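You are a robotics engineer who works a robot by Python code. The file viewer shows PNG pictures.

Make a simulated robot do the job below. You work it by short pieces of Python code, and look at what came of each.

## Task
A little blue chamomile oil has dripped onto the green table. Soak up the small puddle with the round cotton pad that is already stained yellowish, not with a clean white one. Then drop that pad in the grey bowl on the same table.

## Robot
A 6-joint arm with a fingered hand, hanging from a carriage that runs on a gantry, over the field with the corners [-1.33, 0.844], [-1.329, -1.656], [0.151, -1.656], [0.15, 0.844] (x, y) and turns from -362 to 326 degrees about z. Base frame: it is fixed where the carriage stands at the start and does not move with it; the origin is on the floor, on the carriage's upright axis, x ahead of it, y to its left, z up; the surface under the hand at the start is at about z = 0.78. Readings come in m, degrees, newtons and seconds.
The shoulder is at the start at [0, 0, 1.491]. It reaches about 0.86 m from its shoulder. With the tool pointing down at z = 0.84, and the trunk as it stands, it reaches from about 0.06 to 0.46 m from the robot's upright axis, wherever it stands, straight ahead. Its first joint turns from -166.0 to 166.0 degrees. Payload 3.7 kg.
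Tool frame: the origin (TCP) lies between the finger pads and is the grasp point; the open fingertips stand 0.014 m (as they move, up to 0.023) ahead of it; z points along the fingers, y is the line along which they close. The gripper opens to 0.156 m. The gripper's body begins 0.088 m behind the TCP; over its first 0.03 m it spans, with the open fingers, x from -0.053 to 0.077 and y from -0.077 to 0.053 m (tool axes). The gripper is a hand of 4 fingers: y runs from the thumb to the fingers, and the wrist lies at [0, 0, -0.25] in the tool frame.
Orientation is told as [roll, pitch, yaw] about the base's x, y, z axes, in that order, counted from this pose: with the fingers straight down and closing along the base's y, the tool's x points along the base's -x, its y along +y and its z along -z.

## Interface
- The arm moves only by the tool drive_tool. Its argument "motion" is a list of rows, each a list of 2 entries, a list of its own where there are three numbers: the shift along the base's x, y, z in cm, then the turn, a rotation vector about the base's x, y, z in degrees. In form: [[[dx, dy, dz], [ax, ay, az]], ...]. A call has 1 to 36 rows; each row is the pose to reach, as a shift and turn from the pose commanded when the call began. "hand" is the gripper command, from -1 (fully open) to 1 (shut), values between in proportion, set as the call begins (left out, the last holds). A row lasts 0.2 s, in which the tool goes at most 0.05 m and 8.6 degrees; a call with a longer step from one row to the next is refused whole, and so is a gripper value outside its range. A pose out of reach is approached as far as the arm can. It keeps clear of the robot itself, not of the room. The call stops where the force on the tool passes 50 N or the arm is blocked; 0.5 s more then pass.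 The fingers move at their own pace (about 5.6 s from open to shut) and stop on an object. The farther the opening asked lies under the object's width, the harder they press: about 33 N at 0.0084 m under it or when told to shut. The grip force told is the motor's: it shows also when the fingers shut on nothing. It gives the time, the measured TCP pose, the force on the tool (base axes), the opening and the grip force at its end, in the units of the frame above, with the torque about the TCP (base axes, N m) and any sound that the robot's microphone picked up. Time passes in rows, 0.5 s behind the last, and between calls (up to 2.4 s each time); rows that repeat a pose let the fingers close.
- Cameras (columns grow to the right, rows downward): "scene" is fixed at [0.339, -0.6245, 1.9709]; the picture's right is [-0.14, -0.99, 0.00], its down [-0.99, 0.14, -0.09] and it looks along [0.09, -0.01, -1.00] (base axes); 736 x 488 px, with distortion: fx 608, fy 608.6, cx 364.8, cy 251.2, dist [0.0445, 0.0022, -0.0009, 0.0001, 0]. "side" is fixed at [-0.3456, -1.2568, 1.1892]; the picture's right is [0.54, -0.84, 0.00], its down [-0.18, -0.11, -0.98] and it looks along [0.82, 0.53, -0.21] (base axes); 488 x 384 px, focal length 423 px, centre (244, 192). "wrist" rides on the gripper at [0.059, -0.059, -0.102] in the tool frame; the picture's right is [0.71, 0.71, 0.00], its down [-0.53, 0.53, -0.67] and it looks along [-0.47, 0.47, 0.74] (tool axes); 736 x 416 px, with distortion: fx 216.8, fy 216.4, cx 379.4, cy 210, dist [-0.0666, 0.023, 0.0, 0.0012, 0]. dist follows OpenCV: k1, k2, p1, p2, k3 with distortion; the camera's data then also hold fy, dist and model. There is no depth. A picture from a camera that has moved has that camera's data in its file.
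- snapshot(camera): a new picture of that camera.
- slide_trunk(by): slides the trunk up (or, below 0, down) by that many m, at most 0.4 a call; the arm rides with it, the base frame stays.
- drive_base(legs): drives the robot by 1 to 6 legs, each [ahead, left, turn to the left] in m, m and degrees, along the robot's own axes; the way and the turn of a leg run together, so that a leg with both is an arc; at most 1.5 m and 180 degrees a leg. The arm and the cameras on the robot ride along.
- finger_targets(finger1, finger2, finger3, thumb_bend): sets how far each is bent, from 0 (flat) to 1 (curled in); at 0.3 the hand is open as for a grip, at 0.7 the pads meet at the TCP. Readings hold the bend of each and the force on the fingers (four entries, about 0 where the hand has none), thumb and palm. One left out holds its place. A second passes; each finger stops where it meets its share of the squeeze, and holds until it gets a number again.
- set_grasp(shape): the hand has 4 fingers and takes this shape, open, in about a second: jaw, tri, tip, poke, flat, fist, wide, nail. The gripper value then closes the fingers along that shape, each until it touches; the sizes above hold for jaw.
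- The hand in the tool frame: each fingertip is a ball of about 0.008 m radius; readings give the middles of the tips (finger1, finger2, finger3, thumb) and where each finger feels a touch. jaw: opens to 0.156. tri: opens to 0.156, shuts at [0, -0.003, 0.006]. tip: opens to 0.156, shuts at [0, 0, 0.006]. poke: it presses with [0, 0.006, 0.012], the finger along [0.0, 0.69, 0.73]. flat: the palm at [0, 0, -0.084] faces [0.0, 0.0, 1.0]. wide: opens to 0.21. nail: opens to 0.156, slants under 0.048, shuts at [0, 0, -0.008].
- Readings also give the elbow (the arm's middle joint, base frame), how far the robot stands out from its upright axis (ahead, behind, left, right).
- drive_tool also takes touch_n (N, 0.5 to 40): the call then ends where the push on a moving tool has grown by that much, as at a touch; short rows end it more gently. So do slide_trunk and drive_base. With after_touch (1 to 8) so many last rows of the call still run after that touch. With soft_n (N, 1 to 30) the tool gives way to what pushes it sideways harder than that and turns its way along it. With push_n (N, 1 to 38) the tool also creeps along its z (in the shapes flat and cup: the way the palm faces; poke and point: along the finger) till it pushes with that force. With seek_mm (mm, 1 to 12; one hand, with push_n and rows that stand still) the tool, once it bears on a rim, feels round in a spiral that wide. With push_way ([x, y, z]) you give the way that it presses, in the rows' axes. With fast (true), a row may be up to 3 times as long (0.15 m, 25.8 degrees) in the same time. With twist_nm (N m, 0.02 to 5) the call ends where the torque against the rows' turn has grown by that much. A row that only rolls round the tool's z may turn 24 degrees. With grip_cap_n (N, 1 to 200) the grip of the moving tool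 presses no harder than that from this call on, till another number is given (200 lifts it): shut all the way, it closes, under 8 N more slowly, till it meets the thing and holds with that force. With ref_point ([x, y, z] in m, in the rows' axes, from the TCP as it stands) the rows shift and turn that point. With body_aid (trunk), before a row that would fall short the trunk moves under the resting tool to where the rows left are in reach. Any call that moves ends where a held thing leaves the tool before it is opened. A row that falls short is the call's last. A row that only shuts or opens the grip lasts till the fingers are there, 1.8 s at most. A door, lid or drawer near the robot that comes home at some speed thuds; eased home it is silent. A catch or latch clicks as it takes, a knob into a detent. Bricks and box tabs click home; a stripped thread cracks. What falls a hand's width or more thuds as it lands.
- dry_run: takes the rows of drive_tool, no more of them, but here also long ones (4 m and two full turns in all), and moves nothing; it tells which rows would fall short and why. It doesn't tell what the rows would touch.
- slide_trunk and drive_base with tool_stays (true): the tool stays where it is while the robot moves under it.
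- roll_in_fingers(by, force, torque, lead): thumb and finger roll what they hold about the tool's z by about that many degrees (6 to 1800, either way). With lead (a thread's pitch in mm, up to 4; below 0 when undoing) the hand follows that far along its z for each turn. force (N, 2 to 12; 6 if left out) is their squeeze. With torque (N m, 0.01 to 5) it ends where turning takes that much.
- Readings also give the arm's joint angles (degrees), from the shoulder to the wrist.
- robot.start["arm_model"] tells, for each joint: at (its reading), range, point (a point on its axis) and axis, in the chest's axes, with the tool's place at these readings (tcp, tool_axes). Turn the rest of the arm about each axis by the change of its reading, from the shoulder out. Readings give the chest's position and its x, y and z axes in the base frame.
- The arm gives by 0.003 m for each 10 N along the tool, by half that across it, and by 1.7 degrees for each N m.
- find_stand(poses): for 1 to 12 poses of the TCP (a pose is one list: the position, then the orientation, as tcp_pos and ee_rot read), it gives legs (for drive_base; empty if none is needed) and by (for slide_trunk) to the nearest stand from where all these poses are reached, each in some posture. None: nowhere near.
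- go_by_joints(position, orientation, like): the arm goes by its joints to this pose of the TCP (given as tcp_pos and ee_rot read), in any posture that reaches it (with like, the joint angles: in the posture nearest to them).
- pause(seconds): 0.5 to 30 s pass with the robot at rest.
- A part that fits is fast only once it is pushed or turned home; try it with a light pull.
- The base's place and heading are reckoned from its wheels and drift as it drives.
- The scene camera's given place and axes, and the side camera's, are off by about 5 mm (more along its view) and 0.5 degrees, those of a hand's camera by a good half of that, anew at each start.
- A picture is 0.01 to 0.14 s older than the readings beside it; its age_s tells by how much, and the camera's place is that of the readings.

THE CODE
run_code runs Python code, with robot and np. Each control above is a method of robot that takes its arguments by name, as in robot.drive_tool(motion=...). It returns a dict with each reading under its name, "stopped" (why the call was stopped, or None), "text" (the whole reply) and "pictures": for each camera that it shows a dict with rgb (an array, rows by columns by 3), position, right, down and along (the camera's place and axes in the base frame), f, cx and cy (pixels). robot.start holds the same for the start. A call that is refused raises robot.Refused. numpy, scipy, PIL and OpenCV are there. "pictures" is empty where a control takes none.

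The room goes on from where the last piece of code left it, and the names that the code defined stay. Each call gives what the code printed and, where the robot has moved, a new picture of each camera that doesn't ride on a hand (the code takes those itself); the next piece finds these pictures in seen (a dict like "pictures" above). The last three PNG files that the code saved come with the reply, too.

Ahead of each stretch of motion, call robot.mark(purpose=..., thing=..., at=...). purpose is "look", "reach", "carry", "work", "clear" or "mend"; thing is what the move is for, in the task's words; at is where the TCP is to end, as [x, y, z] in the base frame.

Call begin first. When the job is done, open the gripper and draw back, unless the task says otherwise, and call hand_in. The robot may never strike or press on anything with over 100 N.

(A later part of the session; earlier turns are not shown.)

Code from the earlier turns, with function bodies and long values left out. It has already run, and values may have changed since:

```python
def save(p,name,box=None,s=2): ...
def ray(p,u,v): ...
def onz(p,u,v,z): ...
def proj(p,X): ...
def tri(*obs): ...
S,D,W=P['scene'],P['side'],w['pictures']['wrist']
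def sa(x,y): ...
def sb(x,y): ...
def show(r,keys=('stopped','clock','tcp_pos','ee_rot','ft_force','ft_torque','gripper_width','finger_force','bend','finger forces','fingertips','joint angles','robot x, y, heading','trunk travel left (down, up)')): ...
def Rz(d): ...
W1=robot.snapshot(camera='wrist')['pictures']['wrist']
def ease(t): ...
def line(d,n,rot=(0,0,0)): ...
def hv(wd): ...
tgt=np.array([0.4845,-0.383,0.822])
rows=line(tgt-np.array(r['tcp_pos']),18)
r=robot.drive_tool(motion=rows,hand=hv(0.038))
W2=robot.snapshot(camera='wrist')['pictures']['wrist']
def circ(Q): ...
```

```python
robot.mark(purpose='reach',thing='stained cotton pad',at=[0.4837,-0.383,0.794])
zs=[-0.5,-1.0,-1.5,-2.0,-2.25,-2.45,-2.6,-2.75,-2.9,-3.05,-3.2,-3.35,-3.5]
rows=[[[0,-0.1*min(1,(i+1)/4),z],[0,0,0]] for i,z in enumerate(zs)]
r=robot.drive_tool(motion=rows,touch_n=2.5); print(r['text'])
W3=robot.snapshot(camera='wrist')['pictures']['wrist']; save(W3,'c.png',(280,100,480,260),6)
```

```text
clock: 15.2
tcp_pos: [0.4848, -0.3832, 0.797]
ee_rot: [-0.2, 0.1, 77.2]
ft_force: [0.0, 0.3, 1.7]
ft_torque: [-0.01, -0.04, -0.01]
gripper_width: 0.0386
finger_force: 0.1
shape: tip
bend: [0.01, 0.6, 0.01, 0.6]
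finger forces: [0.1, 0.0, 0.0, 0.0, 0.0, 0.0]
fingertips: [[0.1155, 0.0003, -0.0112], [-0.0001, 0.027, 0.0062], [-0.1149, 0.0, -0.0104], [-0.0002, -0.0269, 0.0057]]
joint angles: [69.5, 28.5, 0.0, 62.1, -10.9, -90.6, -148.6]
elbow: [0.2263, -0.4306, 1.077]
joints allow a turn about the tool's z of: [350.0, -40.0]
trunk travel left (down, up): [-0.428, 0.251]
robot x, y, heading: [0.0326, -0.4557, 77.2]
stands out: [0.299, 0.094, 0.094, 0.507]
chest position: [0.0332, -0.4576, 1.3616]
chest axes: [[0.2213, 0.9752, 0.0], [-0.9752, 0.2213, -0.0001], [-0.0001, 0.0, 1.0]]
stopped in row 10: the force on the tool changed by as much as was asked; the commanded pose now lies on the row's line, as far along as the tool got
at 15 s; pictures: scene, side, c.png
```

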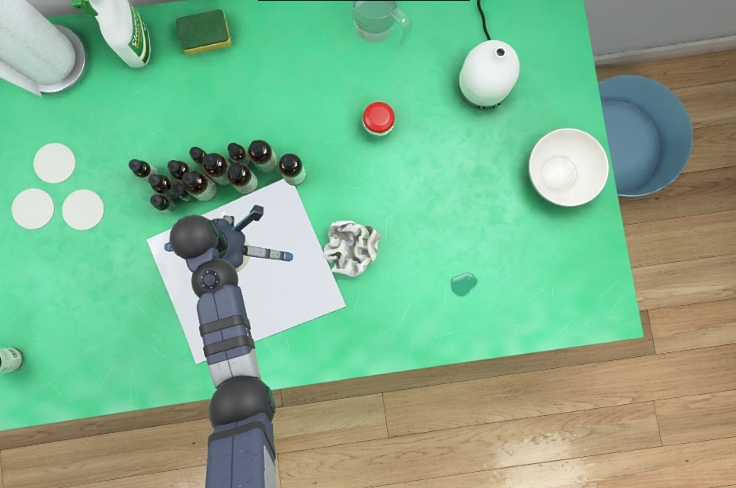

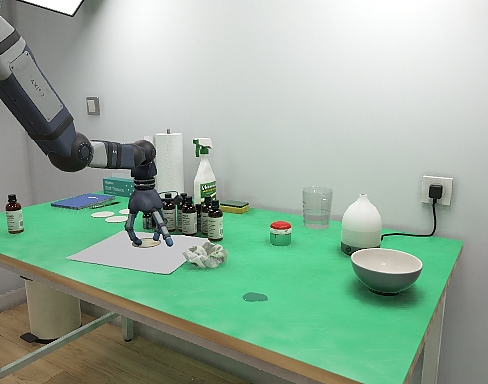

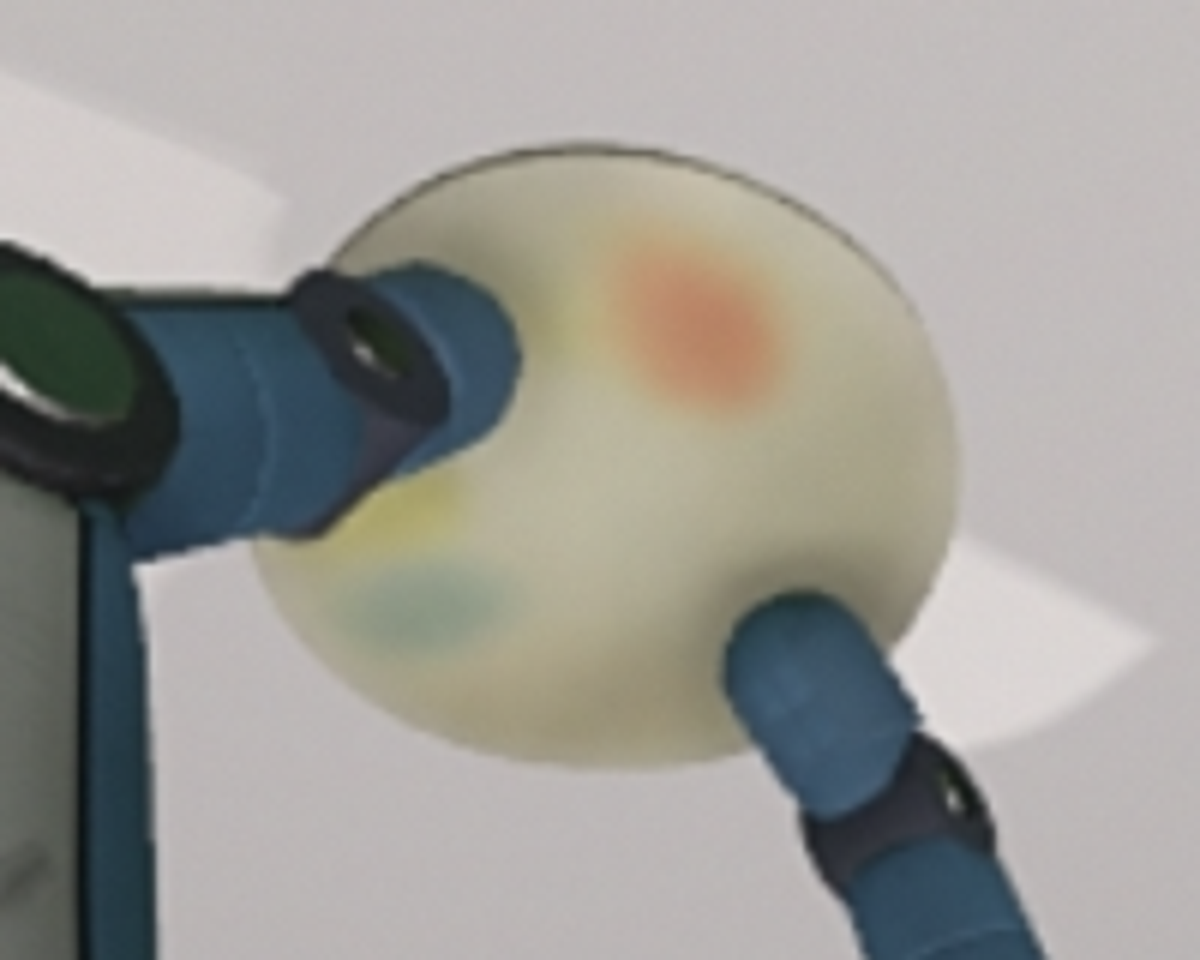

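```python
still=[[0,0,0],[0,0,0]]
r=robot.drive_tool(motion=[still]*2,push_n=4); show(r,('stopped','tcp_pos','ft_force','ft_torque','finger forces'))
r=robot.drive_tool(motion=[still]*4,push_n=4,hand=1,grip_cap_n=15); print(r['text'])
W3=robot.snapshot(camera='wrist')['pictures']['wrist']; save(W3,'c.png',(280,100,480,260),6)
save(robot.snapshot(camera='side')['pictures']['side'],'b.png',(105,200,195,270),10)
```

```text
stopped None
tcp_pos [0.4846, -0.3831, 0.7969]
ft_force [0.1, 0.1, 2.8]
ft_torque [-0.01, 0.0, 0.03]
finger forces [0.0, 0.0, 0.0, 0.0, 0.0, 0.0]
clock: 18.4
tcp_pos: [0.4853, -0.3826, 0.7978]
ee_rot: [-0.2, 0.1, 77.2]
ft_force: [-0.1, -0.9, 2.5]
mean force: [0.43, -0.33, 3.62]
ft_torque: [0.01, 0.01, 0.02]
gripper_width: 0.0001
finger_force: 14.9
shape: tip
bend: [0.16, 0.68, 0.16, 0.7]
finger forces: [0.1, 0.0, 0.1, 0.0, 0.0, 0.1]
fingertips: [[0.1006, -0.0002, -0.0001], [-0.0002, 0.0112, 0.0073], [-0.1017, 0.0003, 0.0003], [0.0005, -0.0066, 0.0068]]
joint angles: [69.4, 28.6, 0.0, 62.1, -10.7, -90.7, -148.6]
elbow: [0.2223, -0.4292, 1.0822]
joints allow a turn about the tool's z of: [350.0, -40.0]
trunk travel left (down, up): [-0.428, 0.251]
robot x, y, heading: [0.0326, -0.4557, 77.2]
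stands out: [0.286, 0.094, 0.094, 0.507]
chest position: [0.0333, -0.4577, 1.3617]
chest axes: [[0.2213, 0.9752, 0.0], [-0.9752, 0.2213, -0.0002], [-0.0002, 0.0, 1.0]]
at 19 s; pictures: scene, side, c.png, b.png
```

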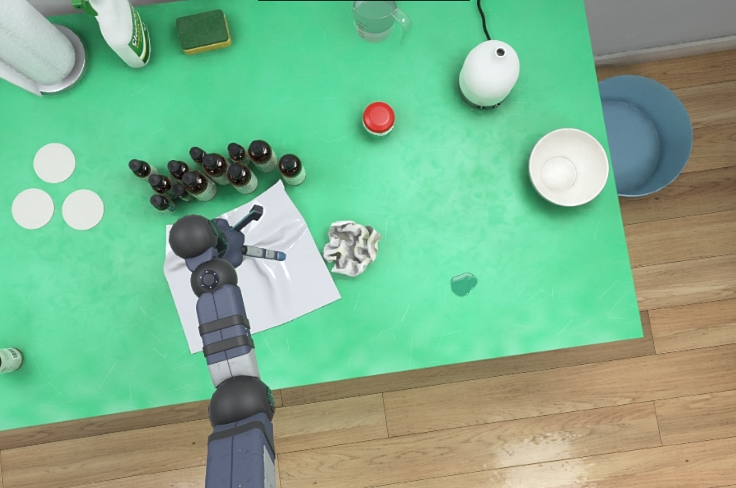

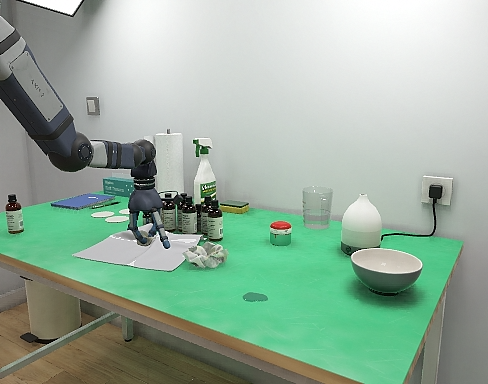

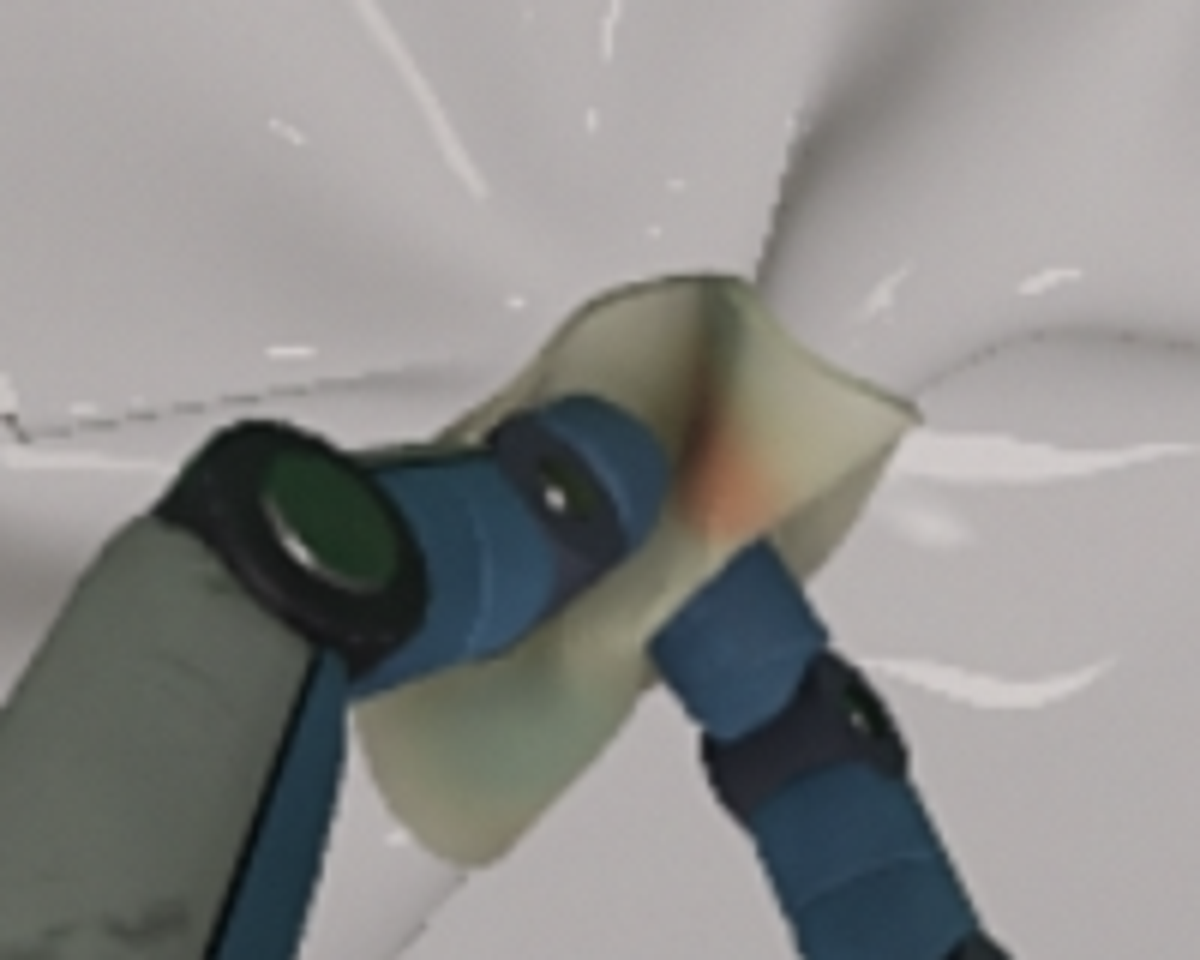

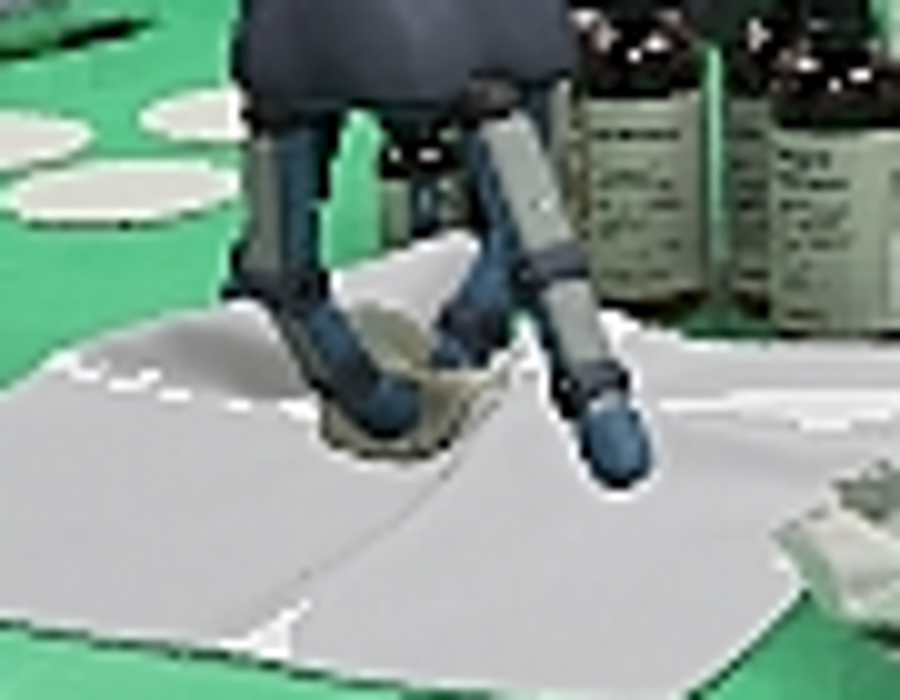

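```python
def snap(cam,n=1):
    ps=[robot.snapshot(camera=cam)['pictures'][cam] for i in range(n)]
    p=dict(ps[-1]); p['rgb']=np.mean([np.asarray(q['rgb'],float) for q in ps],0); return p
save(snap('wrist',3),'c.png',None,2)
save(snap('scene',3),'a.png',(130,120,400,380),4)
save(snap('side',3),'b.png',(60,200,240,290),7)
```

```text
at 19 s; pictures: c.png, a.png, b.png
```

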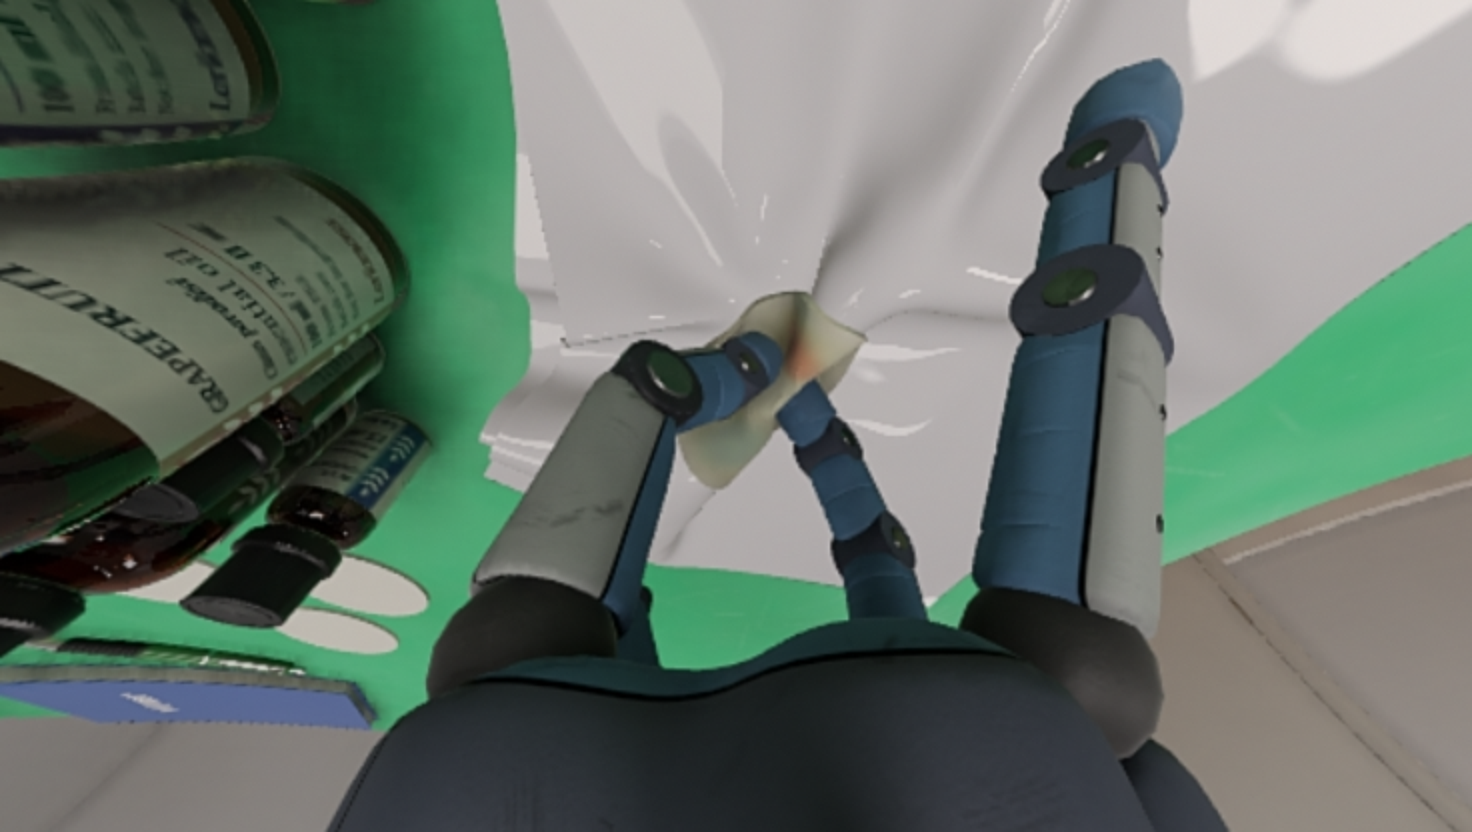

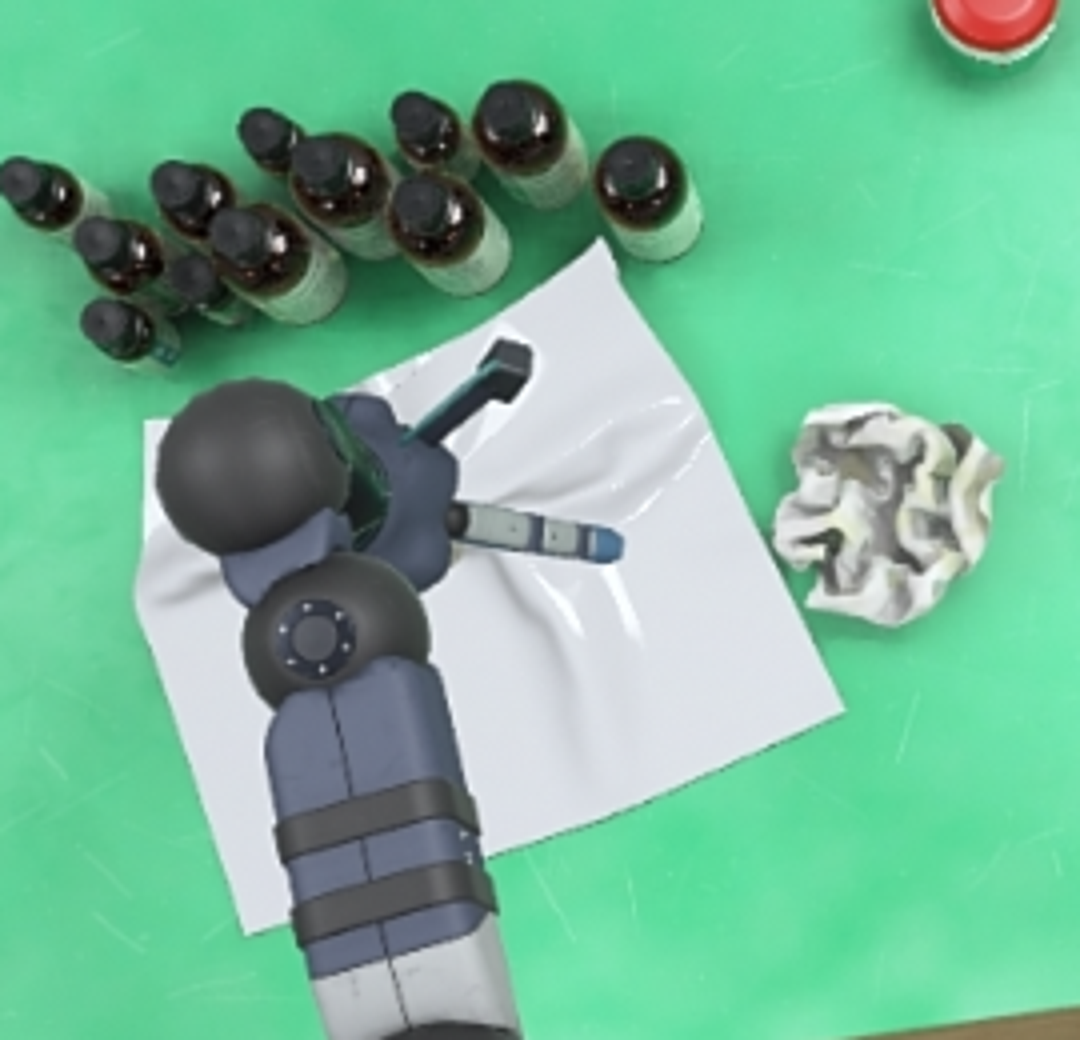

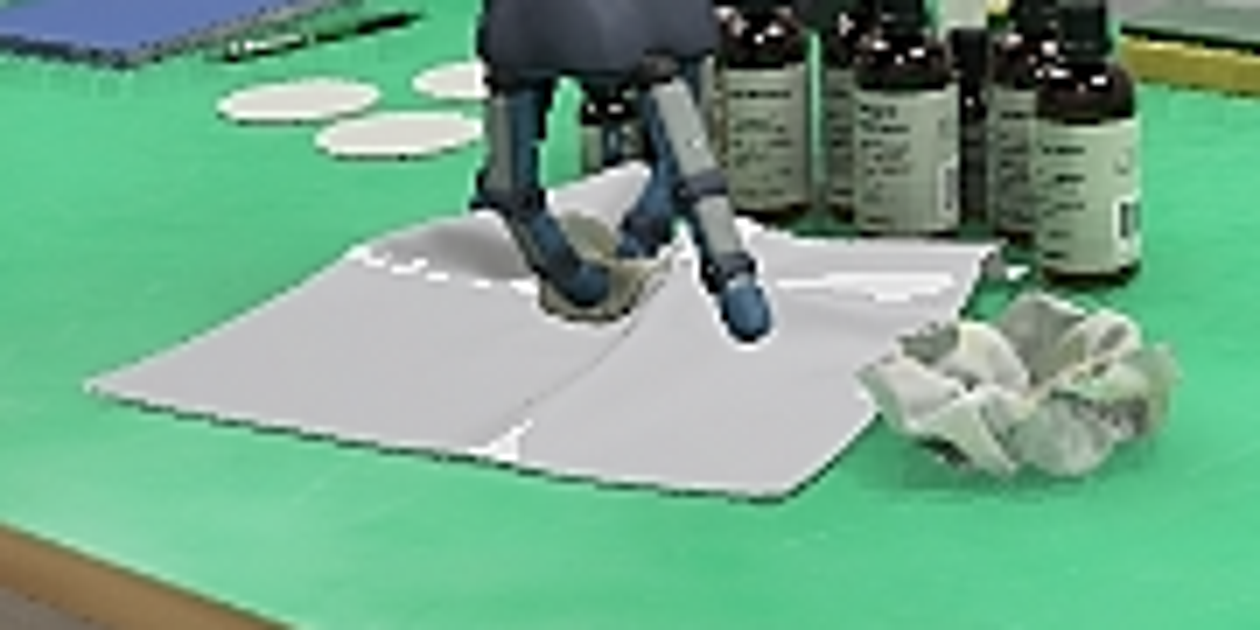

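```python
robot.mark(purpose='carry',thing='stained cotton pad',at=[0.485,-0.383,0.827])
r=robot.drive_tool(motion=line([0,0,0.03],5)); show(r,('stopped','tcp_pos','ft_force','gripper_width','finger_force','fingertips'))
def look3():
    global Wn,Sn,Dn
    Wn,Sn,Dn=snap('wrist',2),snap('scene',2),snap('side',2)
    save(Wn,'c.png',(200,40,600,330),3.5)
    save(Dn,'b.png',(60,190,240,290),7)
look3()
```

```text
stopped None
tcp_pos [0.4844, -0.3833, 0.8268]
ft_force [0.0, -0.3, 1.9]
gripper_width 0.0001
finger_force 14.8
fingertips [[0.0963, -0.0003, 0.0017], [-0.0002, 0.0112, 0.0073], [-0.0964, -0.0001, 0.0024], [0.0005, -0.0066, 0.0068]]
at 20 s; pictures: scene, side, c.png, b.png
```

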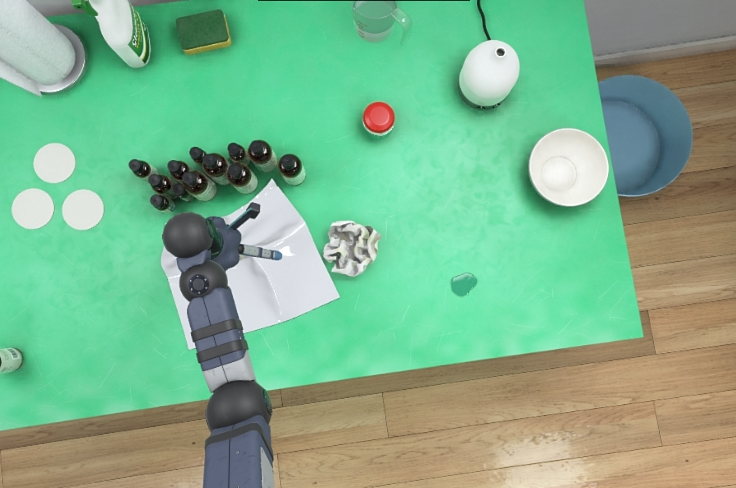

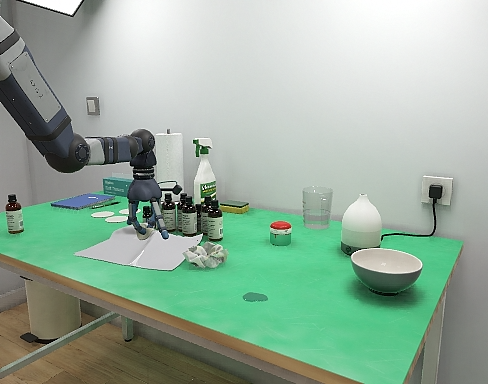

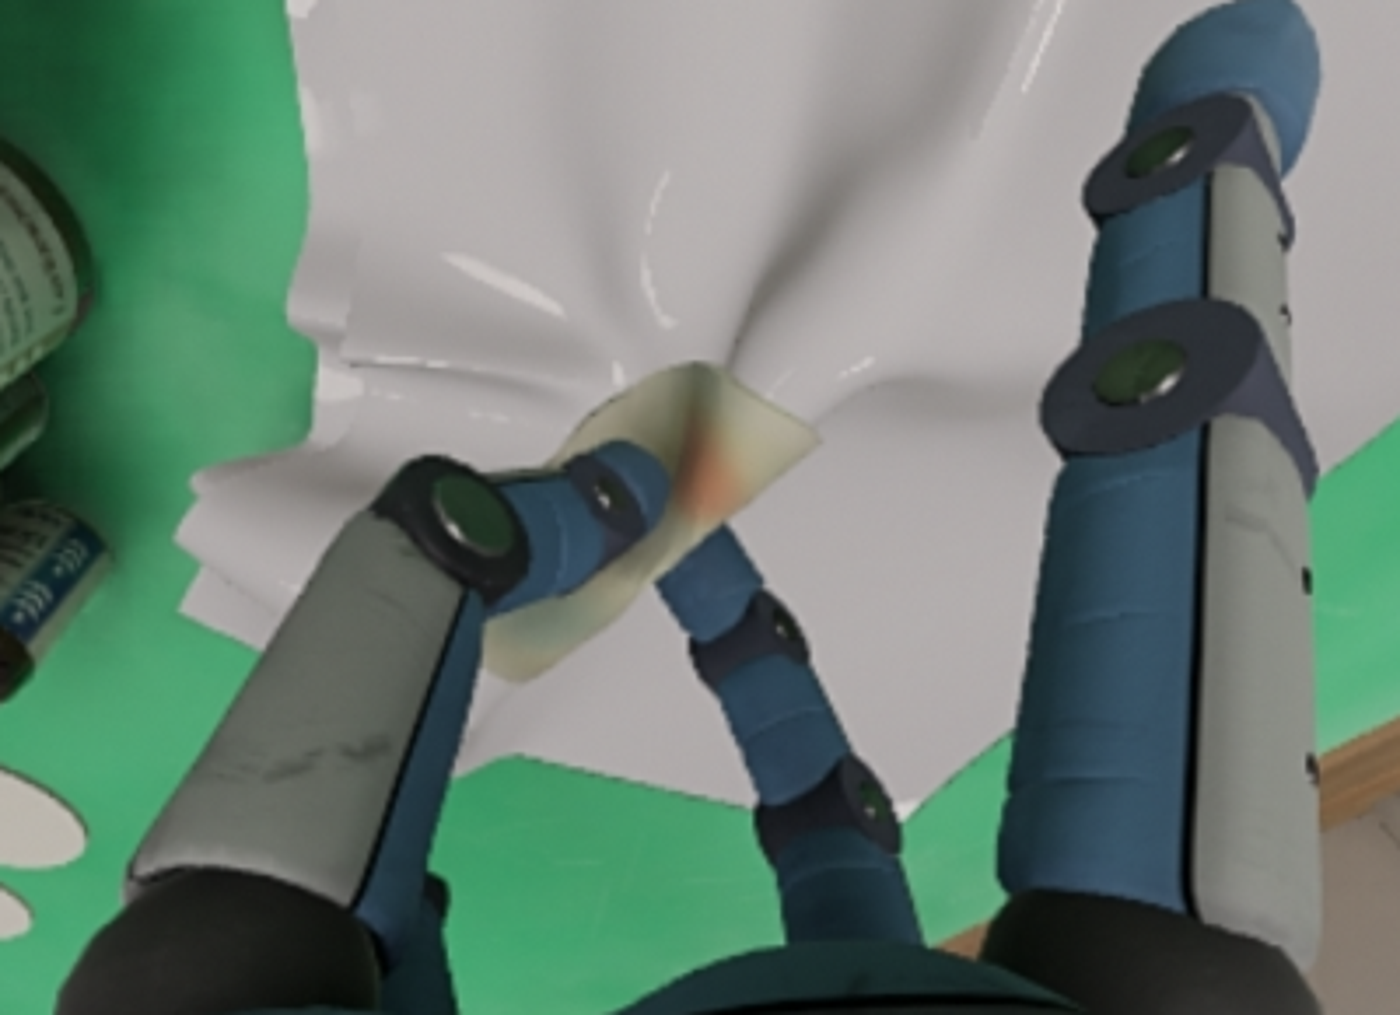

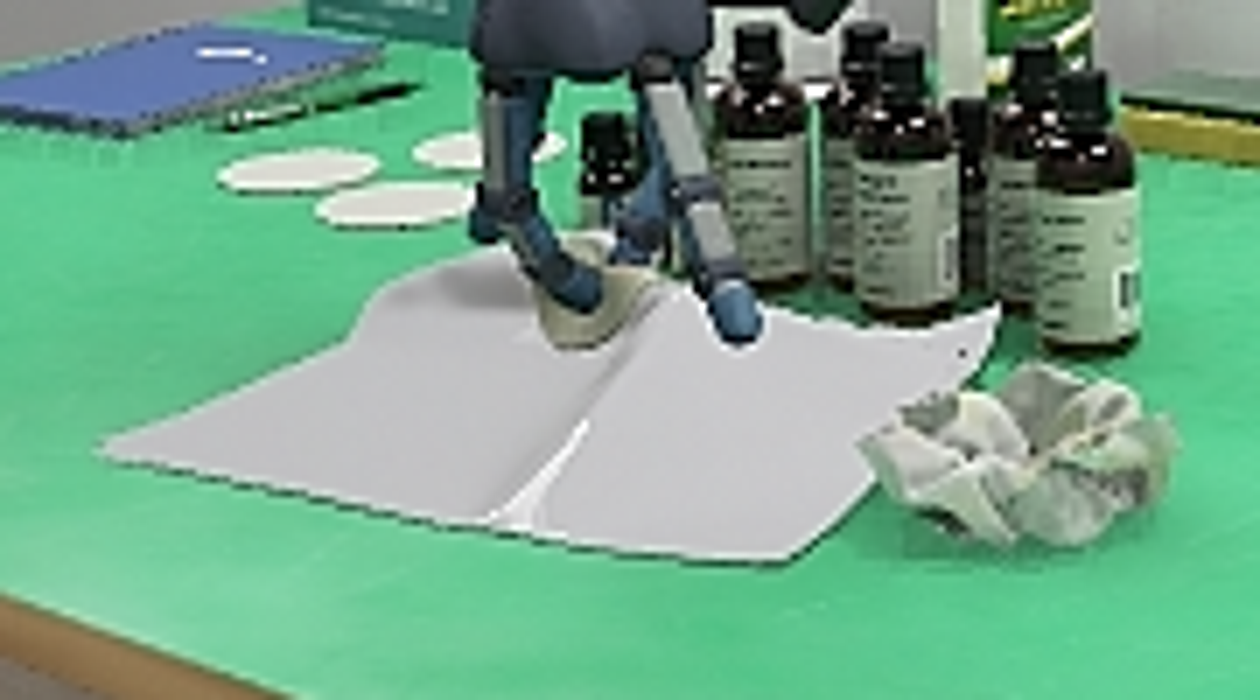

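```python
robot.mark(purpose='mend',thing='stained cotton pad',at=[0.485,-0.383,0.827])
KS=('stopped','tcp_pos','ft_force','gripper_width','finger_force','bend','fingertips')
r=robot.drive_tool(motion=[still],hand=hv(0.005)); show(r,KS)
look3()
```

```text
stopped None
tcp_pos [0.4844, -0.3832, 0.8267]
ft_force [1.0, 0.7, -0.2]
gripper_width 0.006
finger_force 0.0
bend [0.06, 0.69, 0.06, 0.68]
fingertips [[0.1131, 0.0008, -0.0087], [-0.0002, 0.011, 0.0059], [-0.1134, -0.0004, -0.0089], [0.0006, -0.011, 0.0054]]
at 21 s; pictures: scene, side, c.png, b.png
```

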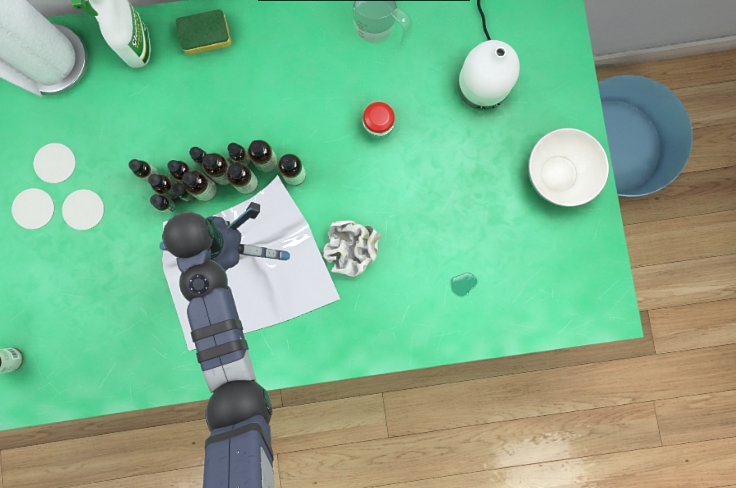

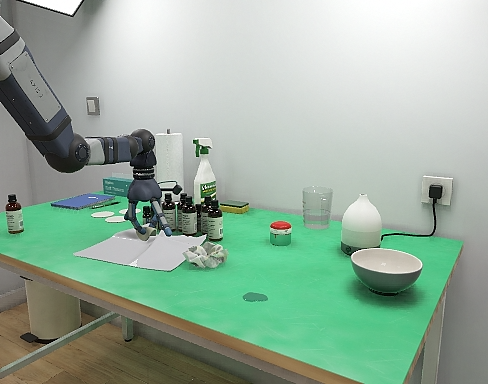

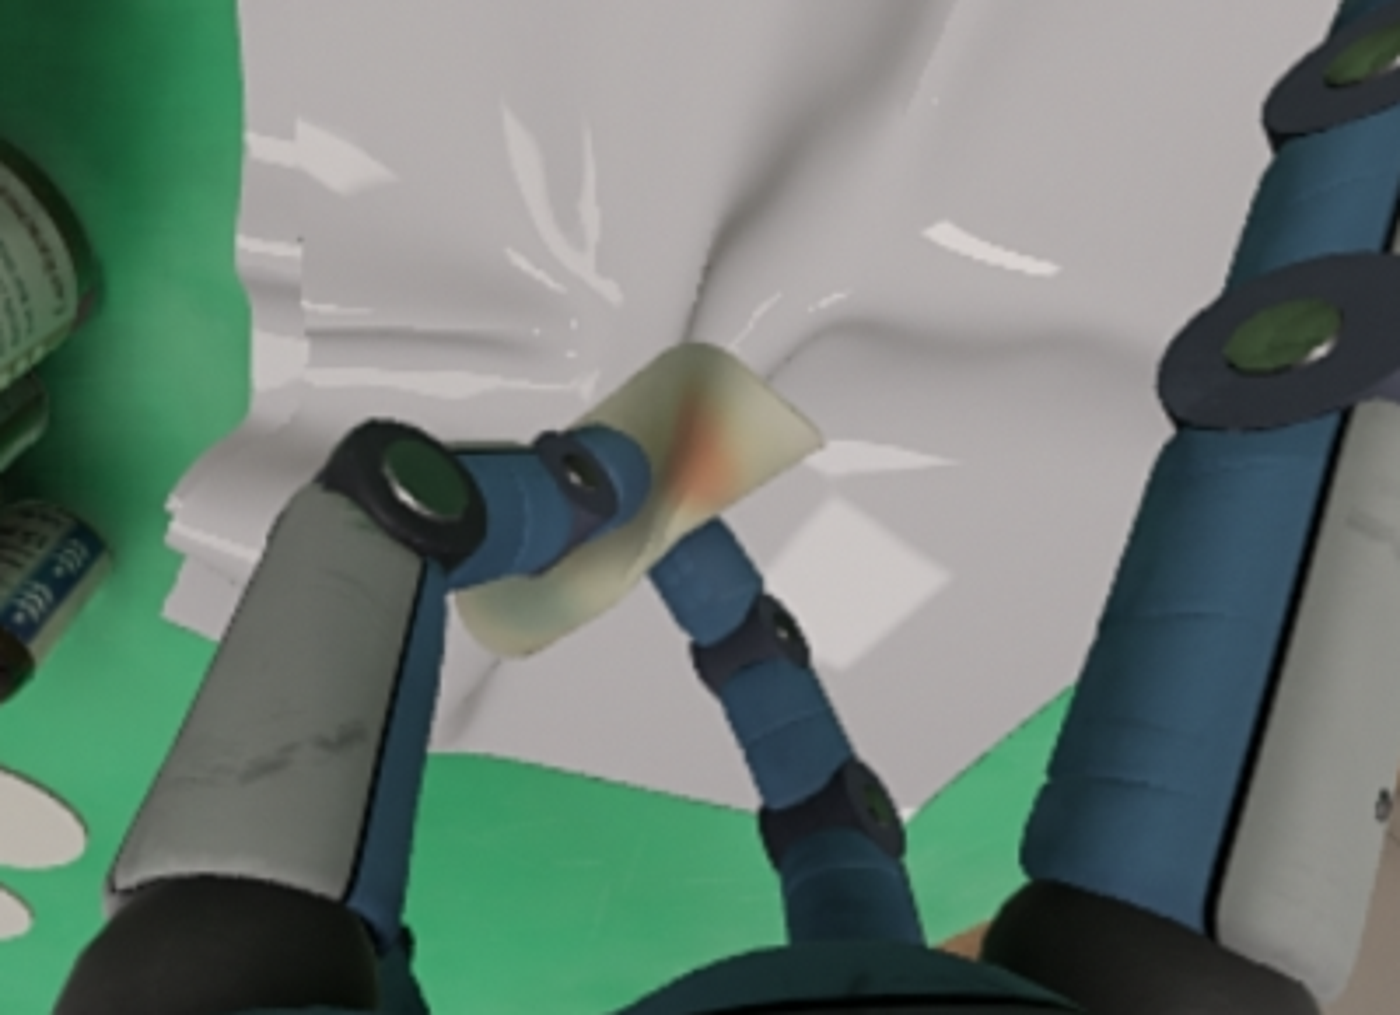

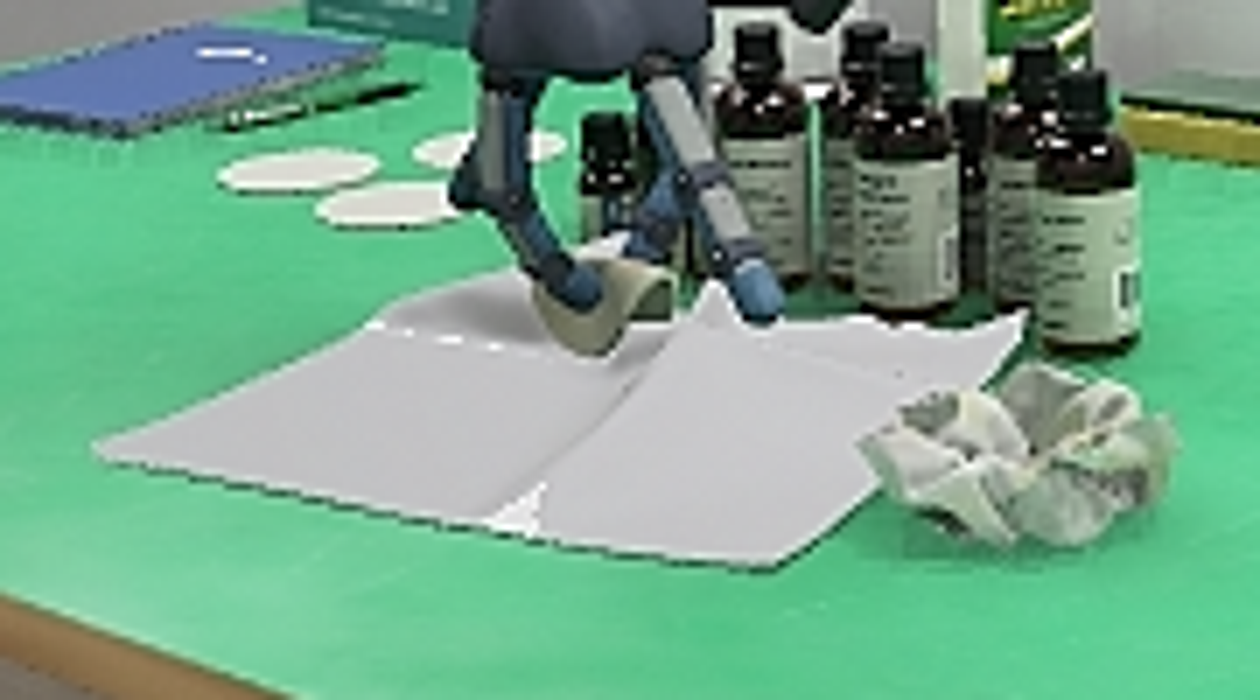

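```python
r=robot.drive_tool(motion=[still],hand=1); show(r,KS)
p0=np.array(r['tcp_pos']); p1=np.array([0.360,-0.828,0.850])
def bez(ctrl,t):
    c=[np.array(x,float) for x in ctrl]
    while len(c)>1: c=[a*(1-t)+b*t for a,b in zip(c[:-1],c[1:])]
    return c[0]
ctrl=[p0,p0+[0,0,0.09],[0.475,-0.60,0.885],p1+[0.01,0.01,0.05],p1]
n=20
rows=[[((bez(ctrl,ease((i+1)/n)*0.5+0.5*(i+1)/n)-p0)*100).tolist(),[0,0,-50*ease(ease((i+1)/n))]] for i in range(n)]
print(np.round([np.array(x[0])/100+p0 for x in rows],3))
d=robot.dry_run(motion=rows+[[((p1-p0)*100+[0,0,-5.6]).tolist(),[0,0,-50]],[((p1-p0)*100+[1.2,-1.3,-5.6]).tolist(),[0,0,-50]]]); print(d['text'])
look3()
```

```text
stopped None
tcp_pos [0.4844, -0.3832, 0.8267]
ft_force [0.3, 0.6, -0.7]
gripper_width 0.0
finger_force 15.2
bend [0.14, 0.68, 0.11, 0.7]
fingertips [[0.1049, -0.0003, -0.0027], [0.0004, 0.0091, 0.0096], [-0.1069, -0.0002, -0.0057], [-0.0001, -0.006, 0.008]]
[[ 0.484 -0.384  0.836]
 [ 0.484 -0.388  0.847]
 [ 0.483 -0.397  0.857]
 [ 0.482 -0.41   0.867]
 [ 0.48  -0.43   0.875]
 [ 0.476 -0.455  0.881]
 [ 0.471 -0.486  0.886]
 [ 0.464 -0.521  0.889]
 [ 0.455 -0.56   0.891]
 [ 0.444 -0.601  0.891]
 [ 0.433 -0.642  0.89 ]
 [ 0.421 -0.681  0.888]
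 [ 0.408 -0.717  0.886]
 [ 0.396 -0.749  0.882]
 [ 0.386 -0.775  0.878]
 [ 0.377 -0.796  0.873]
 [ 0.37  -0.811  0.867]
 [ 0.365 -0.821  0.861]
 [ 0.362 -0.826  0.855]
 [ 0.36  -0.828  0.85 ]]
every row is in reach
fingertips at the last pose, as now bent (base frame): [[0.278, -0.889, 0.797], [0.367, -0.833, 0.785], [0.467, -0.792, 0.798], [0.374, -0.846, 0.786]]
at 23 s; pictures: scene, side, c.png, b.png
```

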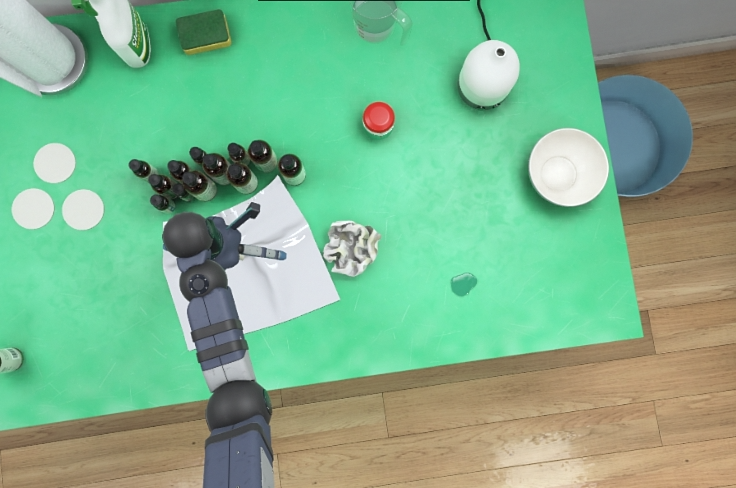

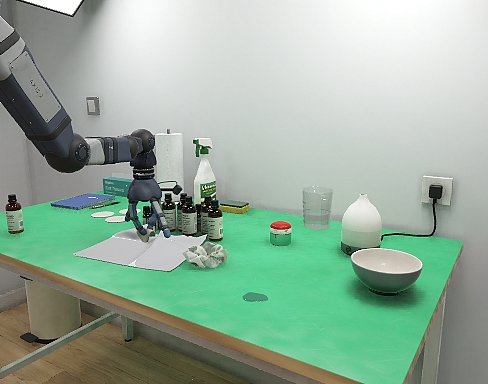

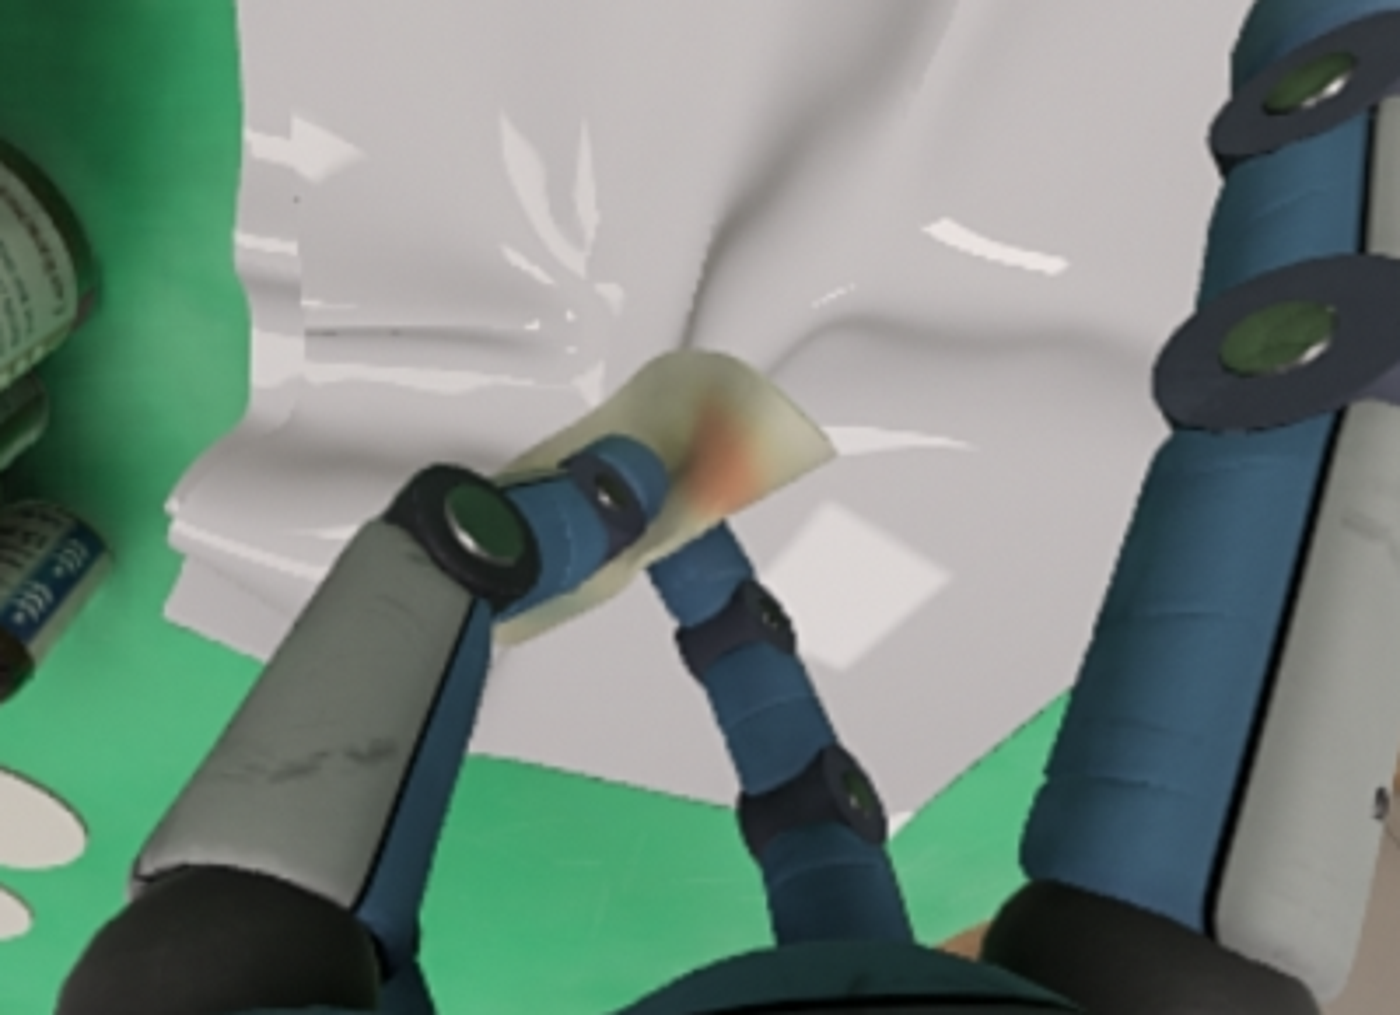

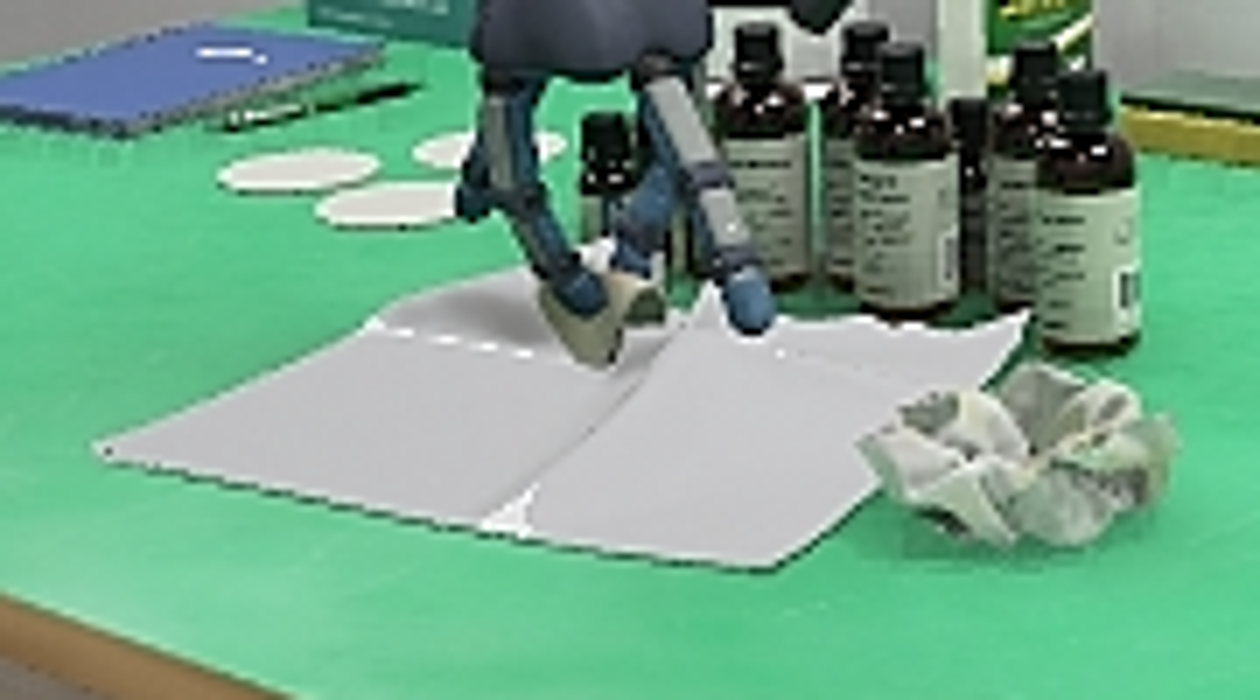

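```python
robot.mark(purpose='carry',thing='stained cotton pad',at=p1.tolist())
r=robot.drive_tool(motion=rows); show(r)
Wn,Sn,Dn=snap('wrist',2),snap('scene',2),snap('side',2)
save(Wn,'c.png',(200,40,600,330),3.5)
save(Dn,'b.png',(190,220,330,320),8)
save(Sn,'a.png',(130,120,400,380),4)
```

```text
stopped None
clock 27.2
tcp_pos [0.3602, -0.8272, 0.8513]
ee_rot [0.0, 0.1, 27.5]
ft_force [0.3, 0.5, -0.4]
ft_torque [0.01, 0.04, 0.01]
gripper_width 0.0
finger_force 15.1
bend [0.27, 0.68, 0.17, 0.7]
finger forces [0.0, 0.0, 0.0, 0.0, 0.0, 0.0]
fingertips [[0.0894, -0.0001, 0.0048], [0.001, 0.0096, 0.0093], [-0.1007, 0.0002, -0.0002], [-0.0001, -0.006, 0.008]]
joint angles [125.8, 35.5, 0.0, 61.1, -0.6, -96.7, -165.3]
robot x, y, heading [0.0326, -0.4557, 77.2]
trunk travel left (down, up) [-0.428, 0.251]
at 27 s; pictures: scene, side, c.png, b.png, a.png
```

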